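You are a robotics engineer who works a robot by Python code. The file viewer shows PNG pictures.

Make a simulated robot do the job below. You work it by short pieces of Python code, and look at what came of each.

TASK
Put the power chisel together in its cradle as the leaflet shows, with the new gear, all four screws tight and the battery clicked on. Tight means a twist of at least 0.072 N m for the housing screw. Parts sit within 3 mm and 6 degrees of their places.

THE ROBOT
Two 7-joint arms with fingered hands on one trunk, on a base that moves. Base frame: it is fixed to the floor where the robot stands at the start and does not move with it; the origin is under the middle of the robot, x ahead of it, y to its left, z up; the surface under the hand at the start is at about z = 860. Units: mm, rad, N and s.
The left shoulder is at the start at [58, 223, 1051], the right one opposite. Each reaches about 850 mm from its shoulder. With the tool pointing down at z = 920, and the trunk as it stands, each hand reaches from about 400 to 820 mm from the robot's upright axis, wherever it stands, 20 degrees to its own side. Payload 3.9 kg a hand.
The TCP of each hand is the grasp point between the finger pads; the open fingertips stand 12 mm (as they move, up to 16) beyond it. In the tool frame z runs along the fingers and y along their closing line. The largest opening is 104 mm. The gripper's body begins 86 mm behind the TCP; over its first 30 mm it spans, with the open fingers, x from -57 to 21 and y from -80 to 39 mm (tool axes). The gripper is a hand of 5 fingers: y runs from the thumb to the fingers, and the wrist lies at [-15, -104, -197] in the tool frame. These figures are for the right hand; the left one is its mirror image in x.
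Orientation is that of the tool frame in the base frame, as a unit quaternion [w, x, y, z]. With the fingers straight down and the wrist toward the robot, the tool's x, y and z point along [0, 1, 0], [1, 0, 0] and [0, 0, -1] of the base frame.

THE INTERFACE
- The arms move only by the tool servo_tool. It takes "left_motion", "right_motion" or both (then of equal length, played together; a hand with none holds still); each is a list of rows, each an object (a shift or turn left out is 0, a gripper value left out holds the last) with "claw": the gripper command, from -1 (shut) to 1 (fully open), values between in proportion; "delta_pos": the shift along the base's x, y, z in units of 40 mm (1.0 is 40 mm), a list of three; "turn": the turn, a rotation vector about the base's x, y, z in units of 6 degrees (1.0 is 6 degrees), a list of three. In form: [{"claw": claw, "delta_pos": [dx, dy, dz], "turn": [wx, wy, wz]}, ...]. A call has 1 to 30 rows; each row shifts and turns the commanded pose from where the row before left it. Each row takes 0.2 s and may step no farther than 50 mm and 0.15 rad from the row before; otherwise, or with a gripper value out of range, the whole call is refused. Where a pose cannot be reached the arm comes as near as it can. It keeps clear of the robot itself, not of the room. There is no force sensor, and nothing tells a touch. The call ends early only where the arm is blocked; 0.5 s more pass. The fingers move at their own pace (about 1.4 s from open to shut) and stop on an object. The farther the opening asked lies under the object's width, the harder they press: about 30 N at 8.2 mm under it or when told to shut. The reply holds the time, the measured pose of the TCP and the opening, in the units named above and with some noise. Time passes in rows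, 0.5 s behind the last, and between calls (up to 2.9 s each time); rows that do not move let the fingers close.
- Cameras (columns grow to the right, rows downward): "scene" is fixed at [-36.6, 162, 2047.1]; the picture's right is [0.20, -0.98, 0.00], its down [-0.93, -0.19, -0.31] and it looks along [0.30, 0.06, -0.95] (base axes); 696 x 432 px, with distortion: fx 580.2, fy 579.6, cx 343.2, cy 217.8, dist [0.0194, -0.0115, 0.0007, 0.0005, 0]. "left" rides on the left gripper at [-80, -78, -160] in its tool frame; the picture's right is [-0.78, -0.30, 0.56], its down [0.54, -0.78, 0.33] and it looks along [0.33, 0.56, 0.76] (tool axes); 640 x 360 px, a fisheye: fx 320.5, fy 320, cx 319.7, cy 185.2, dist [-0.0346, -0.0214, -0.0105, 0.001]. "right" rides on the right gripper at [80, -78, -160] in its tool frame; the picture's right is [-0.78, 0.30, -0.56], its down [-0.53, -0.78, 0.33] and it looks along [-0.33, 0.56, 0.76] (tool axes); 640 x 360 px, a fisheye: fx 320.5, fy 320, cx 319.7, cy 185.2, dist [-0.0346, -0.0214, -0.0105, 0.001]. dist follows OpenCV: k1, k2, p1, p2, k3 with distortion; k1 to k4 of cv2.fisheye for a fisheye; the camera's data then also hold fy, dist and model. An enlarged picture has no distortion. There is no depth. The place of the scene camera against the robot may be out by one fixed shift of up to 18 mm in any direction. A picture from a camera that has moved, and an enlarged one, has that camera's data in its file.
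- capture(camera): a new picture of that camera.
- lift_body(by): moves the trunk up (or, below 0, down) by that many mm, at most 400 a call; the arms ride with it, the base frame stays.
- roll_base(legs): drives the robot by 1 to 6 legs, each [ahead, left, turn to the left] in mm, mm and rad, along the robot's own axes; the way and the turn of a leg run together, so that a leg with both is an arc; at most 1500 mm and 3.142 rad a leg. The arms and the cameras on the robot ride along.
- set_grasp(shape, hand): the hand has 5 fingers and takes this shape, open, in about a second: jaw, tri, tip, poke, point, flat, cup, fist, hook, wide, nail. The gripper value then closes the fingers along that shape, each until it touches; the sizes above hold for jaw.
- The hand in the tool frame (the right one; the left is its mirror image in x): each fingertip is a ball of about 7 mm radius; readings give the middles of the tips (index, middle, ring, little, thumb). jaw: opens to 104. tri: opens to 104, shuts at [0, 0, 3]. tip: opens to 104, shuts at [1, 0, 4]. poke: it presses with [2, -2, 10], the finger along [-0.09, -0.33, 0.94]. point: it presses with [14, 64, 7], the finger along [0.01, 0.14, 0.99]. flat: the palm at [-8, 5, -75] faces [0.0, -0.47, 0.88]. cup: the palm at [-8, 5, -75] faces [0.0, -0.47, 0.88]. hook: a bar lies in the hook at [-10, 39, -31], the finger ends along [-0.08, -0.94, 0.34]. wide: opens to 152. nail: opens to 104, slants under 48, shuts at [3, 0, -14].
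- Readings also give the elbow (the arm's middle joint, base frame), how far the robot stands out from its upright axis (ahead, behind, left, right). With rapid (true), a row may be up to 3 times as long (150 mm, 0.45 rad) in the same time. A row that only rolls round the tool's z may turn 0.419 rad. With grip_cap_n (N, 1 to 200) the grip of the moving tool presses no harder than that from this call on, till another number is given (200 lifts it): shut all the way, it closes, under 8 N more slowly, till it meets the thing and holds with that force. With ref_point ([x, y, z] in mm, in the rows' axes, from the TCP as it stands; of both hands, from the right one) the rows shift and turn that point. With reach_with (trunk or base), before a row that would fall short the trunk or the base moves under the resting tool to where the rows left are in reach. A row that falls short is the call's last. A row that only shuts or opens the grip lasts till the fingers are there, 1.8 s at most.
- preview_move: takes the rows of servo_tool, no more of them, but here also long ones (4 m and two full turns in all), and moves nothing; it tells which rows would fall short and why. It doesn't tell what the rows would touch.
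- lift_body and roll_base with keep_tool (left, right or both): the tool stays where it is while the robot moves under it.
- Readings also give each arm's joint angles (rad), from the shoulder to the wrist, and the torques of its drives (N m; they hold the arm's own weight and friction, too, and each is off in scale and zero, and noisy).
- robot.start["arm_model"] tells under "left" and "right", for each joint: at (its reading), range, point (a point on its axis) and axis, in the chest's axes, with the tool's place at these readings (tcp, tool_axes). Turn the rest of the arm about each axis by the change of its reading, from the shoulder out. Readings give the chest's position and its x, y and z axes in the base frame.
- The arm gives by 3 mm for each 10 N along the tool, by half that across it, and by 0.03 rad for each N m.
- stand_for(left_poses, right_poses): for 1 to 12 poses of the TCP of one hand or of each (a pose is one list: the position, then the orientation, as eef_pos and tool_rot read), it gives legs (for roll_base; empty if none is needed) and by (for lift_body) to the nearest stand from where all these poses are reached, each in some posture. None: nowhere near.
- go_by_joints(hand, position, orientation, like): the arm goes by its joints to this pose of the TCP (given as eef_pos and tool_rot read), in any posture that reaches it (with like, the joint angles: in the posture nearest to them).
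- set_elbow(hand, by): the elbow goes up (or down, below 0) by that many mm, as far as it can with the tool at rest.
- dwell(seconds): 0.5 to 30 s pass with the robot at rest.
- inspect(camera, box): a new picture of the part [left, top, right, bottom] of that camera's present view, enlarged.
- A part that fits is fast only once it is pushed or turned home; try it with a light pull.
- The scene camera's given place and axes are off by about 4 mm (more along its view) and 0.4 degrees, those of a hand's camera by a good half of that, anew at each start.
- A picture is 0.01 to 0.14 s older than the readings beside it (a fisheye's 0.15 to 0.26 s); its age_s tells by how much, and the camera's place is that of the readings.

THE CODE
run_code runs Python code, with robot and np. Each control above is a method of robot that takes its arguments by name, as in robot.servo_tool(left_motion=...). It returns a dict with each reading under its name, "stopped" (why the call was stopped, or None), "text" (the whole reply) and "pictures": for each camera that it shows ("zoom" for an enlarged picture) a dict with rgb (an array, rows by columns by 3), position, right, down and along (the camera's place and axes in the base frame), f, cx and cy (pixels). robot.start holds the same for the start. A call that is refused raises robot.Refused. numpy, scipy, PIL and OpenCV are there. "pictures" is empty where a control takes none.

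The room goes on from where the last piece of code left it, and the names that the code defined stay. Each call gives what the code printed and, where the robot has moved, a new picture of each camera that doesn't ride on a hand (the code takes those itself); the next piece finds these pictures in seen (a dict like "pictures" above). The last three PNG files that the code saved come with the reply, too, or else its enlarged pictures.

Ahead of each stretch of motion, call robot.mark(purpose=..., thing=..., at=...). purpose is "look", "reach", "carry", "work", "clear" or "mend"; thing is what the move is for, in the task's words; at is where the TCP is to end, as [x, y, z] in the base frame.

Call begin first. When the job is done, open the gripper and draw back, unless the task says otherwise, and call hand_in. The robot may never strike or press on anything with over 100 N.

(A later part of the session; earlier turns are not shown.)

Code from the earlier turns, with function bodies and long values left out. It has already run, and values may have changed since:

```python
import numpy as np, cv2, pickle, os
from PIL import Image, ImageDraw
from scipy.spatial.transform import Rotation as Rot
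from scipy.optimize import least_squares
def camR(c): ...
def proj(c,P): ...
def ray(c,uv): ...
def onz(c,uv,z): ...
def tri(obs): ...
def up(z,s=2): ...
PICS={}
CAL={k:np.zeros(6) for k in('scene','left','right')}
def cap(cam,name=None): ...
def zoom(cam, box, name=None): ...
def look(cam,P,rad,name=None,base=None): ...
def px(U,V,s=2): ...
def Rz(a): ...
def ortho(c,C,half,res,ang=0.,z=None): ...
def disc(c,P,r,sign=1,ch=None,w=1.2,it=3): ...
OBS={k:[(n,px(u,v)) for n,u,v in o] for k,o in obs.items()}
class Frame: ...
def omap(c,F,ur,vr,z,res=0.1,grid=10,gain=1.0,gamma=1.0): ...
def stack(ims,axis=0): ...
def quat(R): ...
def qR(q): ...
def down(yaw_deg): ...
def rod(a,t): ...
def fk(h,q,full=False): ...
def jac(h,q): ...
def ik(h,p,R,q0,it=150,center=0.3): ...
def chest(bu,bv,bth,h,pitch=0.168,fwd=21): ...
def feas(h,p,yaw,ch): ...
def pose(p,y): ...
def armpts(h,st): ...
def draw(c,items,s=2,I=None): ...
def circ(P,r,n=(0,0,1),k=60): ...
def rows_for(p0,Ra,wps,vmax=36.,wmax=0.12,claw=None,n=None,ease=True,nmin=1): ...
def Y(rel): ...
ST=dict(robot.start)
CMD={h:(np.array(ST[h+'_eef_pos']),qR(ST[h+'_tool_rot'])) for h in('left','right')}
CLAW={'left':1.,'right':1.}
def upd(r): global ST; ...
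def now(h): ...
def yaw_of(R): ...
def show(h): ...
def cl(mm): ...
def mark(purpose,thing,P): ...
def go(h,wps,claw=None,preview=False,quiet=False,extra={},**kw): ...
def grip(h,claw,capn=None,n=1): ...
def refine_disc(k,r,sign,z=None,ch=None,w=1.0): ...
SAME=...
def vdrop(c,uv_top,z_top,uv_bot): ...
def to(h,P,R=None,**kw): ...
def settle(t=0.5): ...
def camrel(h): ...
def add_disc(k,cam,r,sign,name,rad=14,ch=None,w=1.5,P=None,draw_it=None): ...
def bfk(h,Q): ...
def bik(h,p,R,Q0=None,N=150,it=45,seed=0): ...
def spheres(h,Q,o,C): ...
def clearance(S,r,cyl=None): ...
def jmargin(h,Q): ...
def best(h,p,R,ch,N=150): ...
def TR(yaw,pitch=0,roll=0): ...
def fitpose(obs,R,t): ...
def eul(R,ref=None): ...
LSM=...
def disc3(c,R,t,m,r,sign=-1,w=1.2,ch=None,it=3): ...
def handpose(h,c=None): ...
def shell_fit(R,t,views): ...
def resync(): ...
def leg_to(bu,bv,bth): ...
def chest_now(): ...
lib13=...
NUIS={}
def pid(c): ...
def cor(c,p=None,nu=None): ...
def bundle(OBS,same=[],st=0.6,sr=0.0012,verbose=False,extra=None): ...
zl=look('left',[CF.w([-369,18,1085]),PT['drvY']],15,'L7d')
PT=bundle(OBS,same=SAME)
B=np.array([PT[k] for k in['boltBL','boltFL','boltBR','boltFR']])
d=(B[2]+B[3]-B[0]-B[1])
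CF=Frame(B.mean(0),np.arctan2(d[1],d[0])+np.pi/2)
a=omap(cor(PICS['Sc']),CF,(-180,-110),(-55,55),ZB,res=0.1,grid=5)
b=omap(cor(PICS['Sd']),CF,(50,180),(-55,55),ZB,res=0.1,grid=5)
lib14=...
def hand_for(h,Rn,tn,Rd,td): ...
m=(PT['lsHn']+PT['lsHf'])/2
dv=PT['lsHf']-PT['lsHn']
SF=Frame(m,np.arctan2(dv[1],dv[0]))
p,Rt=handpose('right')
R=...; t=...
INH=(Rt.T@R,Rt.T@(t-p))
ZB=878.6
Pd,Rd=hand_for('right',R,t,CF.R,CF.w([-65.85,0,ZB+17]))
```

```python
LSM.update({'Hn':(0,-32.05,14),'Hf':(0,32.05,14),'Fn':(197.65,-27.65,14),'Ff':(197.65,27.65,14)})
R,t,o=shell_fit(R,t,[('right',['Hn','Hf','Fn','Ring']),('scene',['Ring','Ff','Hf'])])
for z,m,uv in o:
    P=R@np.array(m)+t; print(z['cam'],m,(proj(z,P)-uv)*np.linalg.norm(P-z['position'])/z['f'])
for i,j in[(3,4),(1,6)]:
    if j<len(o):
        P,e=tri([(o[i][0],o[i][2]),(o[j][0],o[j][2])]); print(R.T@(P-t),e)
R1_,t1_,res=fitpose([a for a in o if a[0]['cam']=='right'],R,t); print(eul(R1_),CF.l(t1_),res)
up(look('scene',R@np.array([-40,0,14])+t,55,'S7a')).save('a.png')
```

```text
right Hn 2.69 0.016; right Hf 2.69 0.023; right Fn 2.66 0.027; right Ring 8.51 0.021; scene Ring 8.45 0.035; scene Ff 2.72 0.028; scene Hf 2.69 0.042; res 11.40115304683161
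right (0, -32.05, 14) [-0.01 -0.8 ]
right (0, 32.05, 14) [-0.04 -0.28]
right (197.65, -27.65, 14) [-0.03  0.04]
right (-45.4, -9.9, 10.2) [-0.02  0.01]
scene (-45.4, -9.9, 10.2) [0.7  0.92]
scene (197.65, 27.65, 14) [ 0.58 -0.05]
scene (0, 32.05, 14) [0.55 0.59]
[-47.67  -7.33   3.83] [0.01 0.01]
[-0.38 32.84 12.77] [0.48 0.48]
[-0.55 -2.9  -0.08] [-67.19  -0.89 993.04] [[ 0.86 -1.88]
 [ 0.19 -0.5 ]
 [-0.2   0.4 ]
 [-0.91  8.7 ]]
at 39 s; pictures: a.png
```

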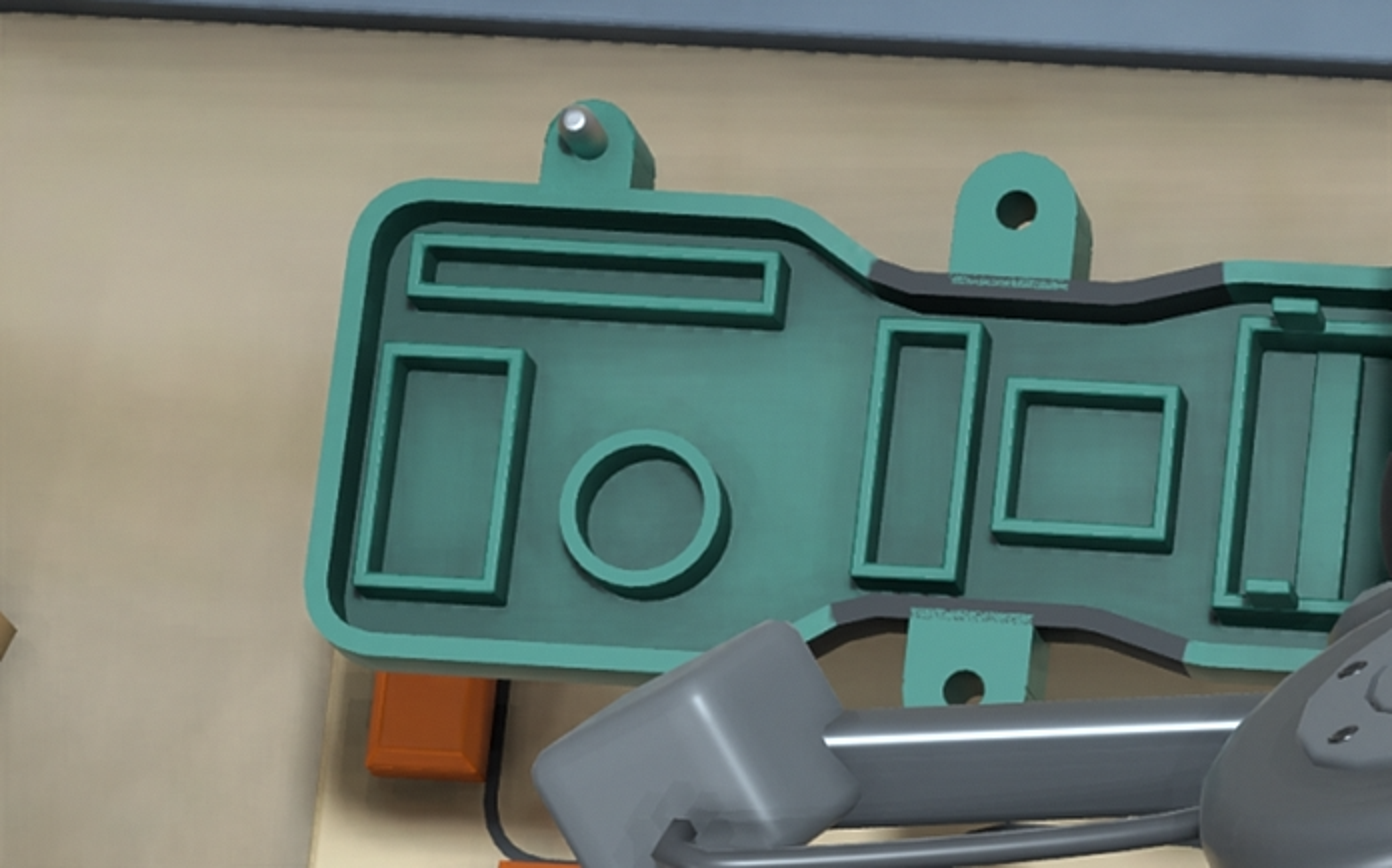

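```python
R,t,o=shell_fit(R,t,[('right',['Hn','Hf','Fn']),('scene',['Ff','Hf'])])
print(eul(R),CF.l(t)); p,Rt=handpose('right'); INH=(Rt.T@R,Rt.T@(t-p))
Pd,Rd=hand_for('right',R,t,CF.R,CF.w([-65.85,0,ZB+16]))
mark('carry','lower housing half',Pd-[0,0,16])
go('right',[(Pd,Rd)],vmax=25,quiet=True); settle(); show('right')
p,Rt=handpose('right'); R=Rt@INH[0]; t=p+Rt@INH[1]; print('pred',eul(R),CF.l(t))
R,t,o=shell_fit(R,t,[('right',['Hn','Hf','Fn']),('scene',['Ff','Hf','Fn'])])
print(eul(R),CF.l(t))
up(zoom('scene',[225,205,415,305],'S8')).save('a.png'); up(cap('right','R8')).save('b.png')
```

```text
right Hn 2.70 0.015; right Hf 2.68 0.019; right Fn 2.67 0.023; scene Ff 2.71 0.023; scene Hf 2.68 0.038; res 9.005513854586297
[-0.44 -2.62 -0.48] [-67.27  -1.34 993.76]
right t 41.1 uvz [ 15.89   2.63 906.2 ] yaw 0.39 err [ 0.65 -0.34 -0.38] [-0.   -0.21  0.01] open 43.3 tri stopped None
   q [ 1.63  0.34 -2.19  2.11 -2.53  1.26 -1.02] tau [14.34  1.18  5.8   0.52 -0.94  0.32  0.15] elbow [ 297.  -57. 1261.]
   tips [[8.5, 27.5, 3.8], [-8.7, 28.6, 2.9], [-24.7, -4.7, -66.0], [-36.5, -6.4, -69.9], [0.7, -34.9, 3.5]]
pred [-0.   -0.09 -0.  ] [-64.65   1.78 893.12]
right Hn 2.69 0.015; right Hf 2.67 0.016; right Fn 2.72 0.022; scene Ff 2.72 0.029; scene Hf 2.69 0.039; scene Fn 3.27 0.322; res 10.074655124376704
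[ 0.96  1.8  -4.6 ] [-64.81  -2.39 898.33]
at 41 s; pictures: scene, a.png, b.png
```

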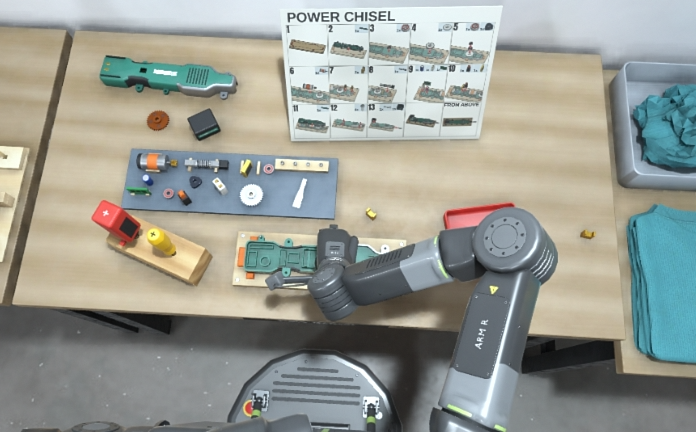

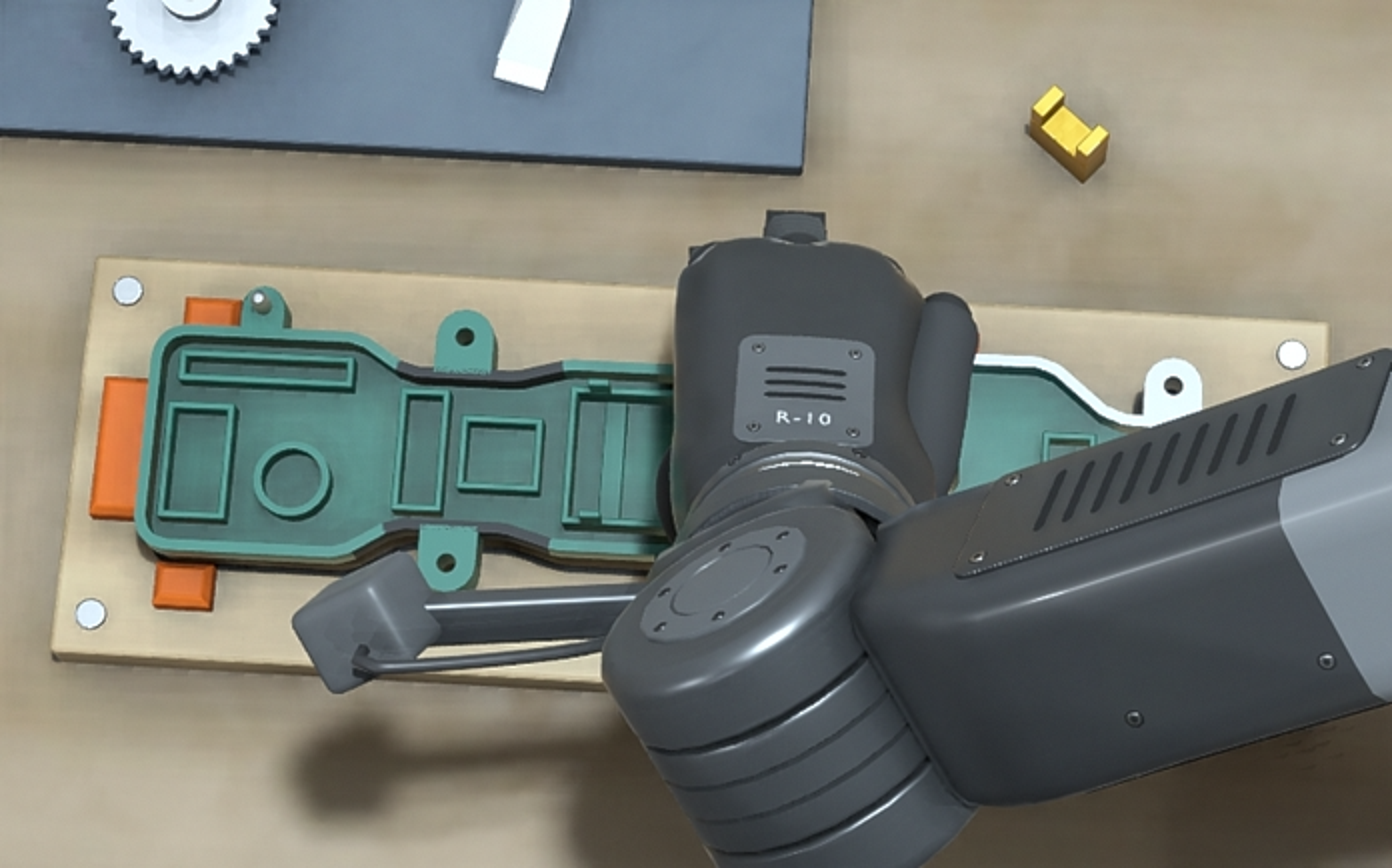

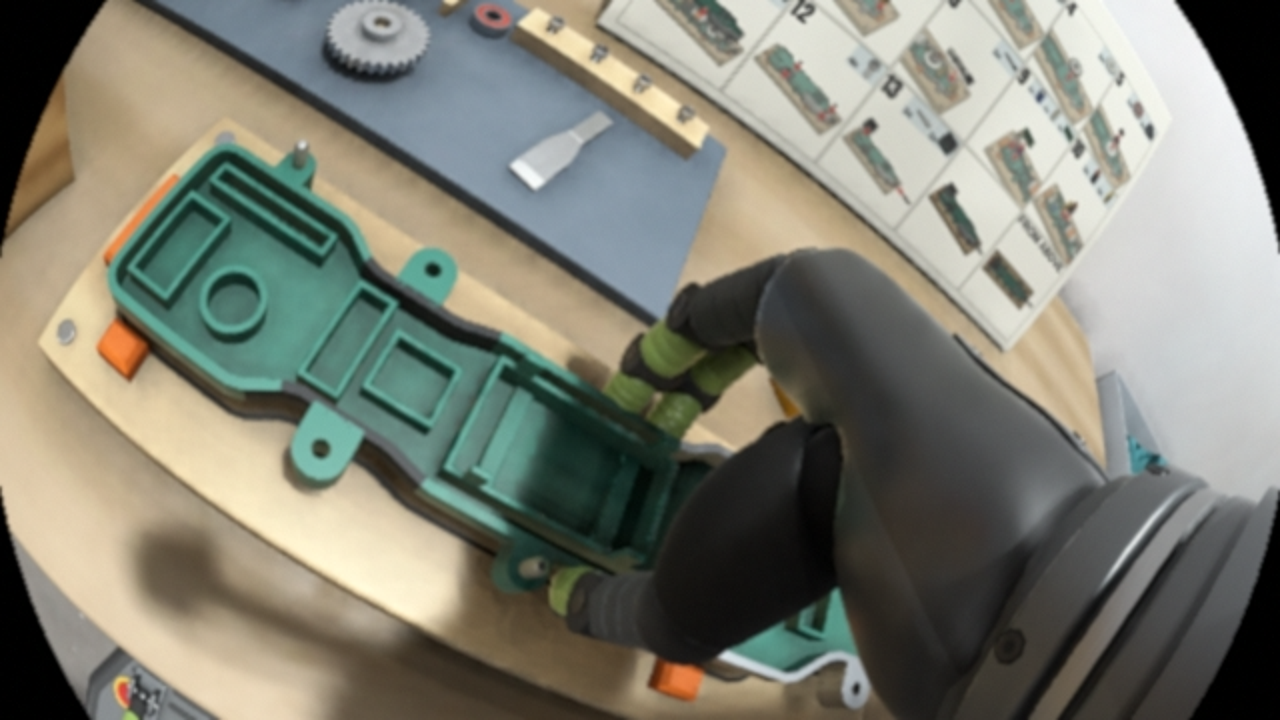

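```python
lib15=r'''
RED=[1,-0.5,-0.5]; BOLT=[-1,0,1.5]
FEAT={'brgA':(8.92,1,RED),'brgB':(8.92,1,RED),'gear':(4.37,-1,None),'boltBL':(4.0,1,BOLT),'boltFL':(4.0,1,BOLT),'boltBR':(4.0,1,BOLT),'boltFR':(4.0,1,BOLT)}
CNT=[0]
def inview(c,P,lim=1.55):
    q=(np.asarray(P)-c['position'])@camR(c)
    if q[2]<=0: return False
    if c['cam']=='scene': return True
    uv=proj(c,P); return abs(q[0]/q[2])<lim and abs(q[1]/q[2])<lim and -25<uv[1]<385
def seefeat(cam,k,base,w=2.5,keep=True,tol=0.07):
    r,s,ch=FEAT[k]; P=PT[k]
    if not inview(cor(base),P): return None
    z=look(cam,P,16,base=base); c=cor(z); uv=proj(c,P); H,W=z['rgb'].shape[:2]
    if not(30<uv[0]<W-30 and 30<uv[1]<H-30): return None
    try: Q,r2,res=disc(c,P,r,s,ch,w,it=4)
    except Exception: return None
    if not(res<tol and abs(r2-r)<0.16): return None
    CNT[0]+=1; n='f%d'%CNT[0]; uv=proj(c,Q)
    if keep:
        PICS[n]={a:b for a,b in z.items() if a!='rgb'}; OBS.setdefault(k,[]).append((n,uv))
    return z,uv,Q
def register(cam,ks=None,st=1.0,sr=0.0015,keep=True):
    base=cap(cam); NUIS.pop(pid(base),None); o=[]
    for k in (ks or FEAT):
        s=seefeat(cam,k,base,keep=keep)
        if s: o.append((k,)+s)
    if not o: print(cam,'no features'); return base
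    def f(x): return np.concatenate([x/np.r_[[sr]*3,[st]*3]]+[(proj(cor(z,nu=x),PT[k])-uv)*np.linalg.norm(PT[k]-z['position'])/z['f']/0.08 for k,z,uv,Q in o])
    s=least_squares(f,np.zeros(6),x_scale=np.r_[[sr]*3,[st]*3]); NUIS[pid(base)]=s.x
    print(cam,'reg',[k for k,*_ in o],'rot',np.degrees(CF.R.T@s.x[:3]),'shift',CF.R.T@s.x[3:],'res mm %.2f'%(np.abs(s.fun[6:]).max()*0.08))
    return base
def fitpose(obs,R,t,prior=None):
    def f(x):
        Rr=Rot.from_rotvec(x[:3]).as_matrix()@R; r=[]
        for c,m,uv in obs:
            P=Rr@np.asarray(m,float)+t+x[3:]; r.append((proj(c,P)-uv)*np.linalg.norm(P-c['position'])/c['f']/0.1)
        if prior is not None: r.append(x/np.asarray(prior))
        return np.concatenate(r)
    s=least_squares(f,np.zeros(6),x_scale=[.01]*3+[1]*3)
    return Rot.from_rotvec(s.x[:3]).as_matrix()@R,t+s.x[3:],0.1*s.fun[:2*len(obs)].reshape(-1,2)
'''
open('lib.py','a').write(lib15); exec(lib15)
register('right')
p,Rt=handpose('right'); R=Rt@INH[0]; t=p+Rt@INH[1]
R,t,o=shell_fit(R,t,[('right',['Hn','Hf','Fn']),('scene',['Ff','Hf','Hn'])])
print(eul(R),CF.l(t)); print(fitpose(o,R,t)[2])
print([CF.l(onz(z,uv,ZB+30)) for z,m,uv in o])
```

```text
right reg ['brgB', 'gear', 'boltFL'] rot [-0.02  0.02 -0.  ] shift [-1.02 -1.84  0.53] res mm 0.07
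right Hn 2.59 0.312; right Hf 2.57 0.056; right Fn 2.72 0.018; scene Ff 2.71 0.032; scene Hf 2.69 0.036; scene Hn 2.71 0.029; res 0.14011353156730452
[ 0.17 -1.02  0.87] [-65.45  -0.21 892.2 ]
[[-0.14 -0.07]
 [ 0.01 -0.02]
 [ 0.09  0.05]
 [ 0.04 -0.04]
 [ 0.04  0.01]]
[array([-65.52,  30.36, 908.6 ]), array([132.83, -27.31, 908.6 ]), array([131.83,  28.25, 908.6 ]), array([-65.61,  31.07, 908.6 ]), array([-65.3 , -33.07, 908.6 ])]
at 41 s; pictures: 280_zoom.png, 281_zoom.png, 282_zoom.png
```

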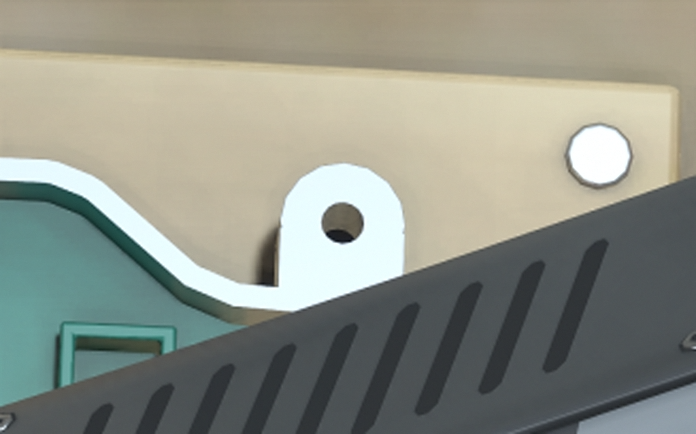

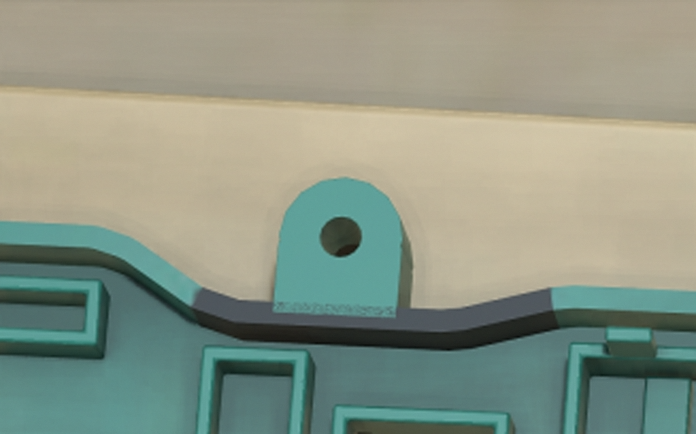

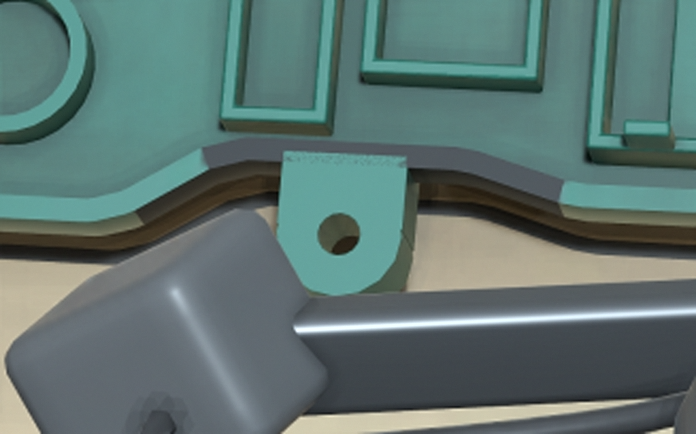

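```python
R,t,o=shell_fit(R,t,[('right',['Hn','Hf','Fn']),('scene',['Ff','Hf','Hn'])])
print(eul(R),CF.l(t)); print(fitpose(o,R,t)[2])
for m in[(-87,0,0),(80,0,0),(223,0,0)]: print(m,CF.l(R@np.array(m)+t))
Image.new('RGB',(8,8)).save('a.png')
```

```text
right Hn 2.72 0.016; right Hf 2.67 0.018; right Fn 2.67 0.033; scene Ff 2.70 0.033; scene Hf 2.70 0.020; scene Hn 2.70 0.033; res 0.09131223705573388
[ 0.17 -1.09  0.98] [-65.43  -0.19 892.03]
[[-0.06 -0.08]
 [-0.07 -0.05]
 [ 0.   -0.02]
 [ 0.09  0.02]
 [ 0.05  0.01]
 [ 0.07  0.05]]
(-87, 0, 0) [-152.42   -0.45  890.37]
(80, 0, 0) [ 14.55   0.04 893.56]
(223, 0, 0) [157.52   0.46 896.28]
at 41 s; pictures: a.png
```

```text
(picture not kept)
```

```python
Pd,Rd=hand_for('right',R,t,CF.R,CF.w([-65.85,0,ZB+0.2]))
mark('carry','lower housing half',Pd)
go('right',[(Pd+[0,0,10],Rd),(Pd,Rd)],vmax=4,wmax=0.012,quiet=True); settle(); show('right')
register('right')
R,t=CF.R,CF.w([-65.85,0,ZB+0.2])
for i in range(2): R,t,o=shell_fit(R,t,[('right',['Hn','Hf','Fn']),('scene',['Ff','Hf','Hn'])])
print(eul(R),CF.l(t))
for m in[(-87,0,0),(80,0,0),(223,0,0)]: print(m,CF.l(R@np.array(m)+t))
up(zoom('scene',[225,205,415,305],'S9')).save('a.png')
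```

```text
right t 43.0 uvz [ 15.33   3.63 890.8 ] yaw 0.34 err [ 0.25  0.5  -0.9 ] [ 0.08 -0.26  0.14] open 43.4 tri stopped None
   q [ 1.6   0.35 -2.2   2.08 -2.56  1.23 -1.01] tau [14.08  1.22  6.21  0.97 -0.93  0.31  0.14] elbow [ 302.  -59. 1250.]
   tips [[8.5, 27.5, 3.8], [-8.7, 28.6, 2.9], [-24.7, -4.7, -66.0], [-36.5, -6.4, -69.9], [0.7, -34.9, 3.5]]
right reg ['brgB', 'gear'] rot [ 0.09 -0.02  0.05] shift [0.05 0.28 0.37] res mm 0.04
right Hn 2.71 0.016; right Hf 2.66 0.018; right Fn 2.68 0.027; scene Ff 2.71 0.028; scene Hf 2.68 0.034; scene Hn 2.70 0.049; res 0.20480387875114806
right Hn 2.73 0.016; right Hf 2.68 0.018; right Fn 2.67 0.030; scene Ff 2.71 0.027; scene Hf 2.69 0.032; scene Hn 2.70 0.054; res 0.20802594983774916
[ 0.12 -0.28 -0.26] [-65.67  -0.15 878.23]
(-87, 0, 0) [-152.67   -0.33  877.81]
(80, 0, 0) [ 14.33   0.01 878.62]
(223, 0, 0) [157.32   0.29 879.31]
at 43 s; pictures: scene, a.png
```

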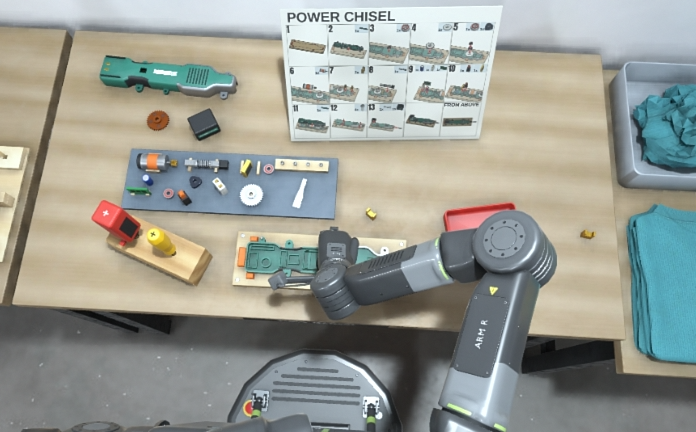

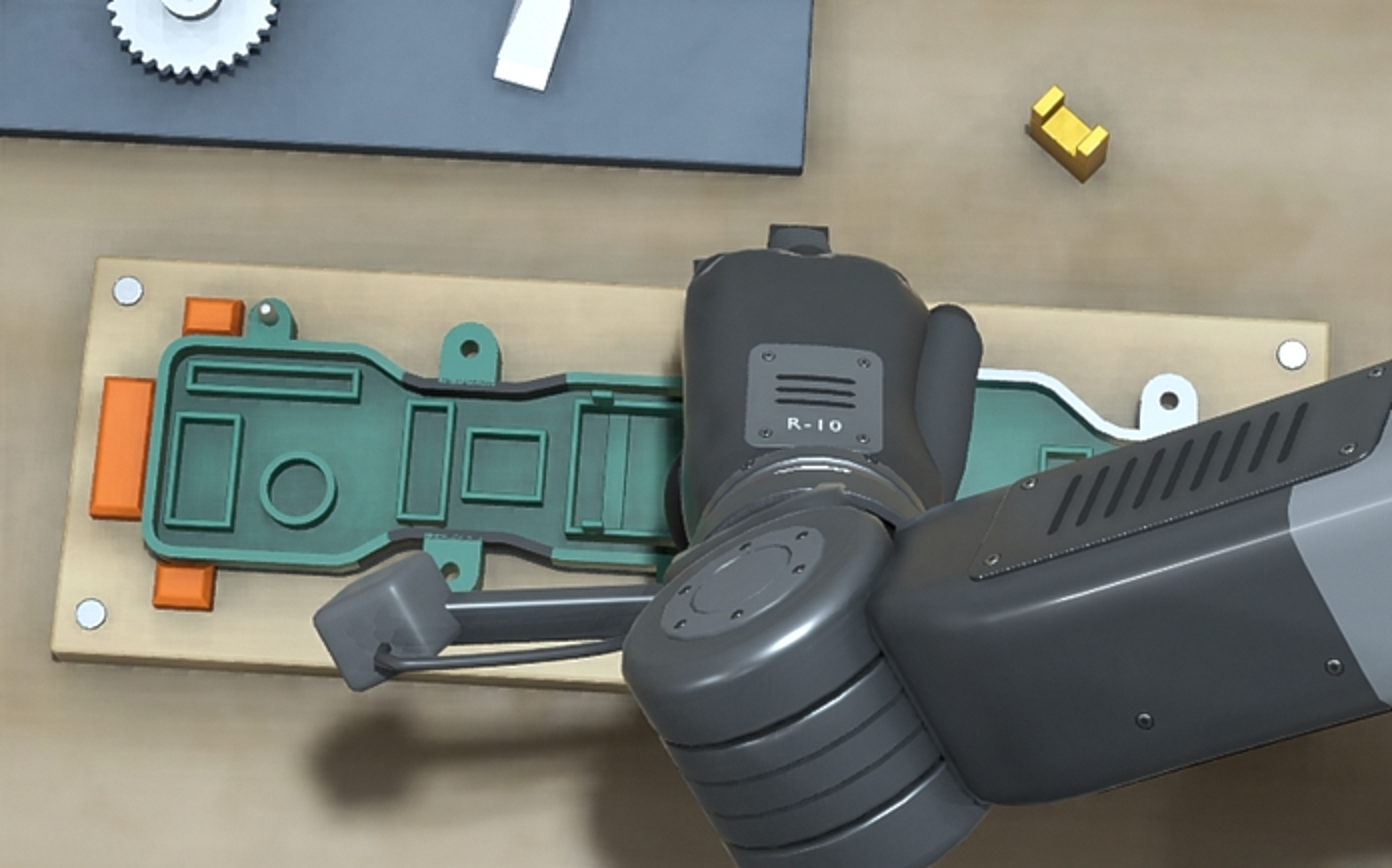

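```python
lib16=r'''
def go2(L,Rr,preview=False,extra={},kwl={},kwr={},cl_l=None,cl_r=None):
    out={};ends={}
    spec={'left':(L,kwl,cl_l),'right':(Rr,kwr,cl_r)}
    N=max(len(rows_for(*CMD[h],w,**k)[0]) for h,(w,k,c) in spec.items())
    for h,(w,k,c) in spec.items():
        if c is not None and not np.isscalar(c): c=(CLAW[h],)+tuple(c)
        rows,pp,rr=rows_for(*CMD[h],w,claw=c,n=N,**k); out[h+'_motion']=rows; ends[h]=(pp[-1],rr[-1],rows[-1].get('claw'))
    if preview: print(N,'rows',robot.preview_move(**out)['text']); return
    r=upd(robot.servo_tool(**out,**extra))
    for h,(p,R,c) in ends.items():
        CMD[h]=(p,R)
        if c is not None: CLAW[h]=c
    if r['stopped']: print('STOPPED',r['stopped'],r['text'])
    return r
def W(u,v,z): return CF.w([u,v,z])
def shape(h,s):
    r=upd(robot.set_grasp(shape=s,hand=h)); CLAW[h]=1.; return r
def armclear(h):
    o,C=chest_now(); S,r=spheres(h,np.array(ST[h+'_joint angles']),o,C); return clearance(S,r)[0]
'''
open('lib.py','a').write(lib16); exec(lib16)
mark('clear','lower housing half',W(179,135,970))
grip('right',cl(72))
shape('left','tip')
pc,Rc=CMD['right']
Rw=[(pc+[0,0,48],Rc),(W(110,70,968),Y(45)),(W(179,135,970),Y(100))]
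Lw=[(W(-260,120,1130),Y(0)),(W(-127,200,945),Y(0))]
go2(Lw,Rw,preview=True,cl_l=(cl(40),0.3,0.9))
```

```text
right t 44.7 uvz [ 15.24   3.74 892.2 ] yaw 0.42 err [0.17 0.61 0.5 ] [ 0.09 -0.1   0.22] open 72.7 tri stopped None
   q [ 1.6   0.35 -2.2   2.08 -2.56  1.23 -1.01] tau [13.09  1.11  5.44  0.8  -0.72  0.3   0.13] elbow [ 302.  -59. 1250.]
   tips [[8.9, 42.6, 3.4], [-9.0, 43.1, 3.2], [-24.9, -7.2, -56.4], [-35.7, -7.9, -62.3], [-0.1, -43.6, 3.7]]
20 rows left hand would fall short: row 17, 18, 19, 20 (row 17: joint 1, 2 at its end (1 is at the shoulder); short by 31.0 mm and 0.0 rad; another posture of the arm reaches the last pose; with reach_with the robot looks for a place from which the rows are in reach)
right hand would fall short: row 12, 13, 14, 15, 16, 17, 18, 19 (row 12: joint 7 at its end (1 is at the shoulder); short by 12.0 mm and 0.105 rad; another posture of the arm reaches the last pose; with reach_with the robot looks for a place from which the rows are in reach)
left fingertips at the last pose, as now bent (base frame): [[459.0, 437.0, 942.0], [397.0, 438.0, 988.0], [391.0, 453.0, 996.0], [388.0, 465.0, 1000.0], [343.0, 421.0, 943.0]]
right fingertips at the last pose, as now bent (base frame): [[360.0, 156.0, 966.0], [377.0, 162.0, 966.0], [408.0, 119.0, 1025.0], [418.0, 122.0, 1032.0], [395.0, 76.0, 967.0]]
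at 46 s; pictures: scene
```

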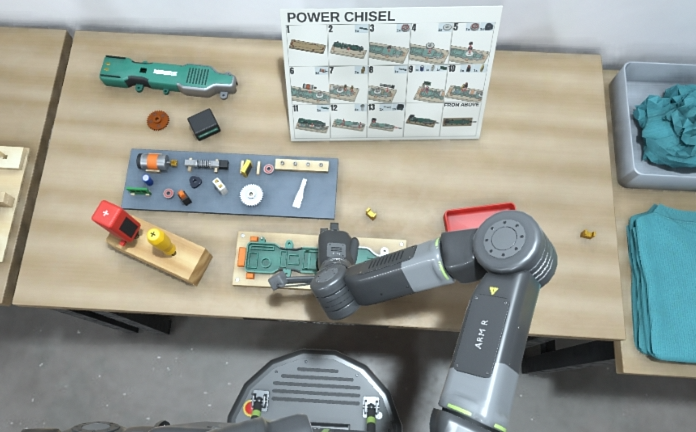

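```python
CH=chest_now(); print(CF.l(CH[0]))
def sols(h,p,R,N=400,fam=None,ch=None):
    o,C=ch or CH; Q=bik(h,C.T@(CF.w(p)-o),C.T@R,N=N)
    if len(Q)==0: return Q,None,None,None
    S,r=spheres(h,Q,o,C); return Q,S[:,5],clearance(S,r),jmargin(h,Q)
def table(h,name,p,R,zs=(1050,1150,1250,1350)):
    Q,E,c,m=sols(h,p,R)
    print(name,p)
    if len(Q)==0: print('   none'); return
    for s in(-1,1):
        for ze in zs:
            k=np.where((np.sign(Q[:,5])==s)&(Q[:,1]<1.57)&(np.abs(E[:,2]-ze)<50)&(m>0.05))[0]
            if len(k): i=k[np.argmin(np.abs(E[k,2]-ze))]; print('  ',Q[i],'elbow',E[i].round(0),'clr %.0f m %.2f'%(c[i],m[i]))
table('right','obs',(179,135,970),Y(100))
table('right','g1',(101,110,880),Y(50))
table('right','g1thin',(101,110,880),Y(-40))
table('right','g2',(557,92,880),Y(-100))
table('right','g2thin',(557,92,880),Y(-10))
table('right','gp',(125,0,900),Y(0))
table('right','gp90',(125,0,900),Y(90))
table('right','gp-90',(125,0,900),Y(-90))
```

```text
[ -22.91 -409.85 1252.8 ]
obs (179, 135, 970)
   [ 0.88  0.32 -0.25  1.15  1.13 -1.93 -1.38] elbow [ 300. -118. 1067.] clr 170 m 0.08
   [ 1.15  0.64 -1.06  1.15  1.79 -1.5  -1.33] elbow [ 383. -116. 1150.] clr 170 m 0.51
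   [ 1.57  0.68 -1.87  1.15  2.36 -1.18 -1.51] elbow [ 392. -102. 1246.] clr 170 m 0.50
   [ 1.82 -0.24  2.41  1.15 -1.76 -1.52 -2.51] elbow [ 138.  -55. 1317.] clr 170 m 0.16
   [ 0.87  0.31 -0.24  1.15 -2.03  1.94  1.76] elbow [ 297. -117. 1066.] clr 170 m 0.07
   [ 1.15  0.64 -1.06  1.15 -1.35  1.49  1.81] elbow [ 383. -116. 1150.] clr 170 m 0.51
   [ 1.6   0.67 -1.92  1.15 -0.73  1.16  1.61] elbow [ 390. -101. 1253.] clr 170 m 0.64
   [ 1.86  0.51 -2.52  1.15 -0.16  1.04  1.32] elbow [ 350.  -84. 1320.] clr 170 m 0.05
g1 (101, 110, 880)
   [ 0.7   0.62 -0.85  1.64  1.   -1.06 -0.17] elbow [ 379. -182. 1050.] clr 126 m 0.87
   [ 1.14  0.76 -1.52  1.64  1.2  -0.71  0.06] elbow [ 412. -140. 1149.] clr 126 m 0.87
   [ 1.63  0.64 -2.23  1.64  1.34 -0.31  0.32] elbow [ 384.  -97. 1255.] clr 126 m 0.34
   [ 0.67  0.59 -0.8   1.64 -2.17  1.1   2.95] elbow [ 372. -186. 1041.] clr 126 m 0.05
   [ 1.55  0.68 -2.11  1.64 -1.82  0.38 -2.88] elbow [ 394. -104. 1236.] clr 126 m 0.12
g1thin (101, 110, 880)
   [ 0.84  0.38 -1.15  1.66  0.26 -1.8   1.67] elbow [ 305. -133. 1051.] clr 145 m 0.20
   [ 1.23  0.44 -1.67  1.66  0.64 -1.63  2.02] elbow [ 322.  -83. 1148.] clr 145 m 0.37
   [ 1.58  0.32 -2.16  1.66  0.95 -1.37  2.28] elbow [ 288.  -53. 1244.] clr 145 m 0.41
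   [ 0.93  0.41 -1.27  1.66 -2.79  1.78 -1.38] elbow [ 314. -120. 1072.] clr 145 m 0.07
   [ 1.24  0.43 -1.69  1.66 -2.49  1.63 -1.11] elbow [ 321.  -82. 1150.] clr 145 m 0.37
   [ 1.61  0.3  -2.19  1.66 -2.17  1.34 -0.84] elbow [ 282.  -52. 1252.] clr 145 m 0.37
   [ 1.8   0.11 -2.5   1.66 -1.98  1.08 -0.69] elbow [ 226.  -48. 1311.] clr 145 m 0.06
g2 (557, 92, 880)
   [ 0.62  0.66 -0.2   1.11  0.01 -1.71  1.52] elbow [ 400. -202. 1052.] clr 236 m 0.30
   [ 1.25 -0.06  1.64  1.11 -1.82 -0.88  0.89] elbow [ 200.  -59. 1148.] clr 236 m 0.34
   [ 1.62  0.9  -2.35  1.11  1.31 -1.2   2.15] elbow [ 449. -154. 1250.] clr 236 m 0.21
   [ 0.87  0.05  0.94  1.11  1.98  1.31 -2.21] elbow [ 233. -113. 1051.] clr 236 m 0.45
   [ 0.98  0.97 -1.16  1.11 -2.44  1.56 -1.22] elbow [ 462. -199. 1149.] clr 236 m 0.43
   [ 1.6   0.09  2.31  1.11  0.34  0.56 -1.83] elbow [ 246.  -45. 1250.] clr 236 m 0.25
g2thin (557, 92, 880)
   [ 0.87  0.16  1.25  1.27 -0.21 -1.4  -1.09] elbow [ 271. -121. 1051.] clr 285 m 0.56
   [ 0.44  1.23 -0.61  1.27  1.24 -0.7   0.12] elbow [ 507. -304. 1151.] clr 285 m 1.24
   [ 1.68  1.27 -2.35  1.27  1.68 -0.3   0.22] elbow [ 511. -258. 1251.] clr 285 m 0.21
   [0.98 0.13 1.39 1.27 2.81 1.36 1.93] elbow [ 263. -101. 1076.] clr 285 m 0.06
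   [1.3  0.14 1.81 1.27 2.45 1.2  1.63] elbow [ 266.  -62. 1161.] clr 285 m 0.41
   [1.6  0.29 2.23 1.27 2.12 0.93 1.36] elbow [ 309.  -59. 1249.] clr 285 m 0.34
gp (125, 0, 900)
   [ 0.59  0.76 -1.05  2.23  0.29 -1.52  1.17] elbow [ 415. -223. 1050.] clr 239 m 0.28
   [ 1.12  0.84 -1.66  2.23  0.41 -1.38  1.55] elbow [ 433. -161. 1150.] clr 239 m 0.28
   [ 1.6   0.71 -2.21  2.23  0.47 -1.21  1.92] elbow [ 403. -111. 1247.] clr 239 m 0.28
   [ 1.83  0.53 -2.5   2.23  0.47 -1.08  2.19] elbow [ 355.  -85. 1310.] clr 239 m 0.07
   [ 0.8   0.82 -1.29  2.23 -2.79  1.47 -1.81] elbow [ 429. -196. 1091.] clr 239 m 0.07
   [ 1.13  0.84 -1.68  2.23 -2.73  1.37 -1.58] elbow [ 433. -159. 1152.] clr 239 m 0.14
   [ 1.61  0.7  -2.23  2.23 -2.67  1.2  -1.21] elbow [ 402. -109. 1250.] clr 239 m 0.19
gp90 (125, 0, 900)
   [ 0.56  0.73 -0.7   1.83  1.4  -1.35 -0.87] elbow [ 411. -222. 1047.] clr 251 m 0.66
   [ 1.06  0.93 -1.4   1.83  1.69 -0.94 -0.86] elbow [ 452. -183. 1151.] clr 251 m 0.68
   [ 1.61  0.86 -2.14  1.83  2.09 -0.57 -1.03] elbow [ 438. -142. 1251.] clr 251 m 0.43
   [ 0.57  0.74 -0.71  1.83 -1.73  1.34  2.28] elbow [ 413. -221. 1050.] clr 251 m 0.67
   [ 1.08  0.93 -1.43  1.83 -1.44  0.92  2.28] elbow [ 453. -182. 1155.] clr 251 m 0.68
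   [ 1.61  0.86 -2.14  1.83 -1.06  0.57  2.11] elbow [ 438. -142. 1251.] clr 251 m 0.43
   [ 1.83  0.71 -2.48  1.83 -0.6   0.4   1.78] elbow [ 407. -118. 1304.] clr 251 m 0.09
gp-90 (125, 0, 900)
   [ 1.39  0.38 -1.85  1.78 -1.89  1.92 -0.11] elbow [ 305.  -64. 1191.] clr 253 m 0.09
   [ 1.61  0.29 -2.13  1.78 -1.69  1.67 -0.05] elbow [ 277.  -50. 1254.] clr 253 m 0.33
   [ 1.88  0.04 -2.5   1.78 -1.4   1.28 -0.06] elbow [ 202.  -53. 1337.] clr 253 m 0.07
at 46 s; pictures: none, as the robot has not moved
```

```python
for name,p,R in [('brgB',(-127,200,878),Y(0)),('pin',(69,0,925),Y(0)),('pin-45',(69,0,925),Y(-45)),('cam50',(-283,162,879),Y(50)),('cam-90',(-283,162,879),Y(-110)),('brgA135',(-336,132,877),Y(135)),('brgA-180',(-336,132,877),Y(180)),('motor',(-378,200,890),TR(0,10)),('cap90',(-381,157,890),Y(90)),('cap-100',(-381,157,890),Y(-100)),('pcb-90',(-398,130,890),Y(-90)),('rear-90',(-120,20,910),Y(-90)),('rear90',(-120,20,910),Y(90)),('rear0',(-137,-6,915),Y(0)),('sw133',(-305,120,890),Y(133)),('sw43',(-305,120,890),Y(43))]:
    table('left',name,p,R,zs=(1150,1250,1350))
```

```text
brgB (-127, 200, 878)
   [ 1.22  0.46 -1.59  1.39  0.67 -1.03  1.2 ] elbow [-372.  -88. 1148.] clr 17 m 0.86
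   [ 1.61  0.33 -2.24  1.39  0.91 -0.73  1.58] elbow [-335.  -56. 1253.] clr 55 m 0.32
   [ 1.22  0.46 -1.58  1.39 -2.47  1.03 -1.95] elbow [-372.  -89. 1147.] clr 16 m 0.39
   [ 1.62  0.32 -2.26  1.39 -2.23  0.72 -1.55] elbow [-333.  -56. 1256.] clr 55 m 0.30
pin (69, 0, 925)
   [ 1.26  0.06 -1.7   1.81  0.6  -1.64  1.78] elbow [-245.  -60. 1149.] clr 47 m 0.37
   [ 1.62 -0.05 -2.03  1.81  0.87 -1.37  2.08] elbow [-211.  -45. 1258.] clr 154 m 0.35
   [ 1.84 -0.19 -2.23  1.81  1.02 -1.14  2.25] elbow [-168.  -60. 1324.] clr 232 m 0.21
   [ 1.28  0.06 -1.72  1.81 -2.53  1.63 -1.35] elbow [-244.  -59. 1155.] clr 51 m 0.34
   [ 1.62 -0.05 -2.04  1.81 -2.27  1.37 -1.06] elbow [-210.  -45. 1259.] clr 155 m 0.35
   [ 1.85 -0.2  -2.24  1.81 -2.12  1.13 -0.88] elbow [-165.  -62. 1328.] clr 236 m 0.20
pin-45 (69, 0, 925)
   [ 1.21  0.29 -1.61  1.88  0.69 -1.12  0.94] elbow [-318.  -73. 1139.] clr 32 m 0.64
   [ 1.59  0.19 -2.02  1.88  0.75 -0.85  1.31] elbow [-290.  -47. 1250.] clr 117 m 0.55
   [ 1.91 -0.04 -2.37  1.88  0.65 -0.56  1.81] elbow [-218.  -58. 1348.] clr 204 m 0.20
   [ 1.27  0.28 -1.67  1.88 -2.44  1.08 -2.15] elbow [-317.  -67. 1155.] clr 38 m 0.42
   [ 1.58  0.2  -2.    1.88 -2.39  0.85 -1.85] elbow [-292.  -47. 1246.] clr 114 m 0.47
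   [ 1.91 -0.04 -2.37  1.88 -2.5   0.56 -1.33] elbow [-218.  -58. 1348.] clr 204 m 0.20
cam50 (-283, 162, 879)
   [ 1.2   0.65 -1.56  1.5   0.65 -1.49  1.86] elbow [-426. -118. 1153.] clr -5 m 0.52
   [ 1.62  0.52 -2.24  1.5   0.99 -1.19  2.14] elbow [-395.  -81. 1254.] clr 40 m 0.33
   [ 1.19  0.65 -1.55  1.5  -2.5   1.49 -1.29] elbow [-426. -119. 1151.] clr -6 m 0.36
   [ 1.59  0.54 -2.19  1.5  -2.17  1.22 -1.02] elbow [-399.  -83. 1248.] clr 37 m 0.37
cam-90 (-283, 162, 879)
   [ 1.21  0.41 -1.23  0.43  1.86 -1.59 -1.98] elbow [-357.  -82. 1150.] clr -11 m 0.40
   [ 1.21  0.41 -1.24  0.43 -1.27  1.59  1.16] elbow [-357.  -81. 1150.] clr -11 m 0.39
brgA135 (-336, 132, 877)
   [ 1.25  0.4  -1.52  0.81  1.17 -1.92  2.77] elbow [-354.  -79. 1155.] clr -1 m 0.09
   [ 1.48  0.34 -2.16  0.81  1.73 -1.68  2.8 ] elbow [-338.  -60. 1213.] clr 23 m 0.20
   [ 1.23  0.4  -1.47  0.81 -2.02  1.93 -0.38] elbow [-353.  -80. 1150.] clr -3 m 0.07
   [ 1.58 -0.23  2.51  0.81  0.22  1.32 -0.86] elbow [-183.  -50. 1239.] clr 23 m 0.05
brgA-180 (-336, 132, 877)
   none
motor (-378, 200, 890)
   [ 1.1   0.82 -1.24  1.18  1.11 -0.99  0.39] elbow [-470. -158. 1151.] clr 4 m 1.02
   [ 1.61  0.76 -2.19  1.18  1.59 -0.61  0.51] elbow [-459. -124. 1251.] clr 28 m 0.38
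   [ 1.22 -0.29  1.46  1.18  2.28  1.17  2.14] elbow [-171.  -71. 1144.] clr 12 m 0.11
   [ 1.59 -0.2   2.15  1.18  1.82  0.81  1.92] elbow [-197.  -47. 1249.] clr 31 m 0.20
cap90 (-381, 157, 890)
   [ 1.15  0.63 -1.36  1.21  0.72 -1.76  2.13] elbow [-421. -119. 1142.] clr -19 m 0.24
   [ 1.6   0.54 -2.23  1.21  1.32 -1.4   2.35] elbow [-399.  -83. 1250.] clr 30 m 0.34
   [ 1.18  0.63 -1.42  1.21 -2.38  1.74 -0.99] elbow [-422. -116. 1150.] clr -15 m 0.26
   [ 1.63  0.52 -2.29  1.21 -1.78  1.37 -0.78] elbow [-394.  -80. 1257.] clr 33 m 0.28
cap-100 (-381, 157, 890)
   [ 1.3   0.44 -1.73  0.13  2.37 -1.63 -2.14] elbow [-367.  -80. 1167.] clr 19 m 0.09
   [ 1.29  0.44 -1.67  0.13 -0.82  1.63  1.  ] elbow [-367.  -80. 1167.] clr 18 m 0.09
pcb-90 (-398, 130, 890)
   [ 1.11  0.78 -1.16  0.75  1.95 -1.46 -1.75] elbow [-461. -149. 1150.] clr 61 m 0.54
   [ 1.56  0.21  2.41  0.75 -1.8  -1.52 -2.48] elbow [-328.  -55. 1233.] clr 42 m 0.15
   [ 1.11  0.78 -1.16  0.75 -1.2   1.47  1.4 ] elbow [-461. -149. 1149.] clr 61 m 0.54
   [ 1.58  0.68 -2.51  0.75 -0.11  1.22  1.08] elbow [-441. -110. 1239.] clr 63 m 0.06
rear-90 (-120, 20, 910)
   [ 1.14  0.78 -1.45  1.76  1.67 -0.93 -0.76] elbow [-462. -148. 1152.] clr 14 m 0.75
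   [ 1.61  0.71 -2.1   1.76  2.08 -0.57 -0.93] elbow [-445. -113. 1253.] clr 36 m 0.47
   [ 1.12  0.78 -1.42  1.76 -1.49  0.95  2.38] elbow [-461. -150. 1148.] clr 14 m 0.62
   [ 1.6   0.72 -2.08  1.76 -1.08  0.58  2.22] elbow [-446. -114. 1250.] clr 36 m 0.48
   [ 1.85  0.54 -2.47  1.76 -0.45  0.38  1.77] elbow [-403.  -92. 1317.] clr 36 m 0.09
rear90 (-120, 20, 910)
   [ 1.38  0.23 -1.79  1.62 -1.87  1.96 -0.15] elbow [-302.  -56. 1187.] clr 62 m 0.05
   [ 1.59  0.16 -2.06  1.62 -1.65  1.73 -0.1 ] elbow [-279.  -45. 1249.] clr 91 m 0.28
   [ 1.9  -0.12 -2.5   1.62 -1.24  1.28 -0.16] elbow [-195.  -60. 1343.] clr 91 m 0.06
rear0 (-137, -6, 915)
   [ 1.18  0.74 -1.68  2.24  0.46 -1.47  1.61] elbow [-451. -138. 1153.] clr 75 m 0.27
   [ 1.58  0.63 -2.13  2.24  0.54 -1.3   1.93] elbow [-424.  -98. 1246.] clr 81 m 0.27
   [ 1.89  0.38 -2.5   2.24  0.56 -1.09  2.29] elbow [-354.  -74. 1335.] clr 81 m 0.07
   [ 1.15  0.74 -1.65  2.24 -2.69  1.48 -1.55] elbow [-452. -141. 1147.] clr 75 m 0.17
   [ 1.6   0.62 -2.16  2.24 -2.6   1.29 -1.2 ] elbow [-421.  -96. 1250.] clr 81 m 0.26
   [ 1.88  0.39 -2.49  2.24 -2.58  1.09 -0.86] elbow [-357.  -74. 1333.] clr 81 m 0.08
sw133 (-305, 120, 890)
   [ 1.29  0.41 -1.59  0.96  1.27 -1.94  2.88] elbow [-358.  -77. 1167.] clr 15 m 0.07
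   [ 1.54  0.34 -2.18  0.96  1.76 -1.68  2.89] elbow [-338.  -58. 1231.] clr 25 m 0.11
   [ 1.27  0.41 -1.55  0.96 -1.91  1.96 -0.27] elbow [-358.  -78. 1162.] clr 12 m 0.05
   [ 1.61  0.28 -2.37  0.96 -1.22  1.59 -0.27] elbow [-323.  -53. 1250.] clr 25 m 0.19
sw43 (-305, 120, 890)
   [ 1.13  0.82 -1.5   1.74  0.59 -1.48  1.78] elbow [-471. -157. 1153.] clr 1 m 0.53
   [ 1.61  0.73 -2.17  1.74  0.82 -1.23  2.08] elbow [-450. -117. 1252.] clr 9 m 0.39
   [ 1.81  0.58 -2.5   1.74  0.94 -1.05  2.24] elbow [-413.  -95. 1304.] clr 9 m 0.07
   [ 1.14  0.82 -1.5   1.74 -2.55  1.48 -1.36] elbow [-471. -157. 1154.] clr 1 m 0.31
   [ 1.63  0.72 -2.2   1.74 -2.31  1.22 -1.05] elbow [-448. -115. 1256.] clr 9 m 0.37
   [ 1.81  0.58 -2.5   1.74 -2.21  1.05 -0.9 ] elbow [-413.  -95. 1304.] clr 9 m 0.07
at 46 s; pictures: none, as the robot has not moved
```

```python
lib17=r'''
def near(h,p,R,q):
    o,C=chest_now(); Q=bik(h,C.T@(CF.w(p)-o),C.T@R,Q0=[q],it=60); return Q[0] if len(Q) else None
def simj(h,q0,q1,n=21,pr=True):
    o,C=chest_now(); Q=np.linspace(q0,q1,n); S,r=spheres(h,Q,o,C); P=CF.l(bfk(h,Q)[0]@C.T+o)
    if pr:
        for i in range(0,n,2): print(P[i].round(0),'elbow',S[i,5].round(0),'low %.0f clr %.0f'%((S[i,:,2]-r).min(),clearance(S[i],r)))
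'''
open('lib.py','a').write(lib17); exec(lib17)
qL=near('left',(-150,170,1060),Y(0),[1.85,0.3,-2.1,1.4,1.0,-1.0,1.6]); print(qL); simj('left',np.array(ST['left_joint angles']),qL)
q0=near('right',(40,20,1000),Y(0),ST['right_joint angles'])
qR_=near('right',(179,135,975),Y(100),[1.4,0.68,-1.5,1.15,2.1,-1.3,-1.4]); print(q0,qR_); simj('right',q0,qR_)
```

```text
[ 1.97  0.54 -2.1   1.71  1.2  -0.96  1.34]
[-531.  -42. 1383.] elbow [-544. -380. 1386.] low 1239 clr 344
[-564.  -31. 1316.] elbow [-560. -385. 1338.] low 1225 clr 305
[-565.   -7. 1247.] elbow [-570. -373. 1291.] low 1212 clr 255
[-536.   29. 1184.] elbow [-571. -346. 1252.] low 1184 clr 193
[-482.   71. 1136.] elbow [-564. -308. 1224.] low 1131 clr 121
[-410.  109. 1103.] elbow [-550. -263. 1210.] low 1096 clr 65
[-331.  137. 1084.] elbow [-529. -216. 1212.] low 1078 clr 58
[-256.  153. 1073.] elbow [-503. -172. 1230.] low 1070 clr 88
[-196.  160. 1066.] elbow [-471. -136. 1262.] low 1068 clr 127
[-159.  164. 1060.] elbow [-436. -111. 1305.] low 1069 clr 152
[-150.  170. 1060.] elbow [-399. -101. 1355.] low 1075 clr 164
[ 1.88  0.44 -2.1   2.19 -2.24  1.25 -1.19] [ 1.39  0.7  -1.51  1.16  2.1  -1.31 -1.4 ]
[  40.   20. 1000.] elbow [ 324.  -77. 1337.] low 1015 clr 241
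[ -5. -33. 986.] elbow [ 331.  -76. 1322.] low 977 clr 241
[ -71.  -53. 1025.] elbow [ 339.  -77. 1308.] low 987 clr 217
[-124.  -13. 1096.] elbow [ 346.  -78. 1294.] low 1033 clr 167
[-131.   81. 1164.] elbow [ 353.  -80. 1280.] low 1086 clr 173
[ -79.  195. 1195.] elbow [ 361.  -83. 1267.] low 1117 clr 209
[  15.  284. 1170.] elbow [ 368.  -87. 1254.] low 1106 clr 142
[ 113.  315. 1100.] elbow [ 375.  -91. 1241.] low 1059 clr 96
[ 179.  283. 1021.] elbow [ 382.  -97. 1229.] low 1003 clr 88
[196. 211. 970.] elbow [ 390. -103. 1217.] low 972 clr 120
[179. 135. 975.] elbow [ 397. -110. 1206.] low 990 clr 172
at 46 s; pictures: none, as the robot has not moved
```

```python
lib18=r'''
def goj(h,P,R,like):
    r=upd(robot.go_by_joints(hand=h,position=[float(v) for v in P],orientation=quat(R),like=[float(v) for v in like])); CMD[h]=(np.array(P,float),R)
    if r['stopped']: print('STOPPED',r['text'])
    show(h); return r
'''
open('lib.py','a').write(lib18); exec(lib18)
mark('clear','lower housing half',W(179,135,975))
pc,Rc=CMD['right']
go('right',[(pc+[0,0,50],Rc),(W(40,20,1010),Y(0))])
try:
    goj('right',W(179,135,975),Y(100),qR_)
except robot.Refused as e: print(e)
```

```text
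right t 47.2 uvz [  40.08   21.88 1012.  ] yaw 0.08 err [0.08 1.88 2.  ] [-0.14  0.33  0.08] open 73.2 tri stopped None
   q [ 1.9   0.46 -2.08  2.19 -2.21  1.25 -1.22] tau [12.61  0.33  5.66 -1.46 -0.84  0.3   0.1 ] elbow [ 328.  -83. 1341.]
   tips [[8.9, 42.6, 3.4], [-9.0, 43.1, 3.2], [-25.1, -6.7, -54.9], [-35.7, -7.9, -62.3], [-0.1, -43.6, 3.7]]
right t 53.2 uvz [180.11 134.77 975.4 ] yaw 99.99 err [ 1.11 -0.23  0.4 ] [ 0.   -0.11 -0.01] open 73.2 tri stopped None
   q [ 1.33  0.69 -1.4   1.16  2.03 -1.35 -1.38] tau [16.2   2.27  6.39  0.46  0.64  0.2   0.15] elbow [ 397. -112. 1196.]
   tips [[8.9, 42.6, 3.4], [-9.0, 43.1, 3.2], [-25.1, -6.7, -54.9], [-35.7, -7.9, -62.3], [-0.1, -43.6, 3.7]]
at 53 s; pictures: scene
```

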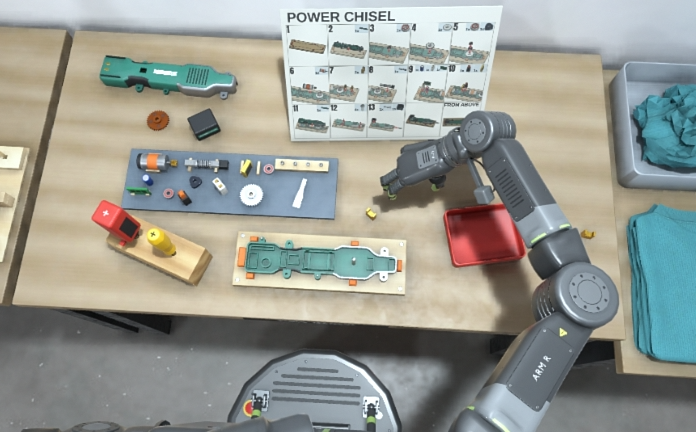

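```python
settle()
for k in('Hn','Hf','Fn','Ff'):
    PT['c'+k]=CF.w(np.array(LSM[k])+[-65.8,0,ZB]); FEAT['c'+k]=(2.69,-1,None)
base=cap('scene')
for k in('cHn','cHf','cFn','cFf','boltBL','boltFL','boltBR','boltFR'):
    s=seefeat('scene',k,base); print(k,None if s is None else CF.l(s[2]))
bR=register('right')
SAME.append(['cHn','cHf','cFn','cFf'])
up(bR).save('a.png')
up(look('right',W(100,0,900),55,'R10a')).save('b.png')
up(look('scene',W(105,0,895),42,'S10c')).save('c.png')
look('scene',W(-100,0,890),42,'S10a'); look('scene',W(0,0,890),42,'S10b');
```

```text
cHn [-65.95 -32.59 892.6 ]
cHf [-65.89  31.57 892.6 ]
cFn [131.53 -28.05 892.6 ]
cFf [131.56  27.09 892.6 ]
boltBL [-166.92   47.19  879.2 ]
boltFL [-166.99  -47.11  879.2 ]
boltBR [166.99  47.15 879.2 ]
boltFR [166.95 -47.14 879.21]
right reg ['boltBR', 'boltFR', 'cFn', 'cFf'] rot [0.02 0.03 0.01] shift [-1.    1.2   1.03] res mm 0.14
at 54 s; pictures: scene, a.png, b.png, c.png
```

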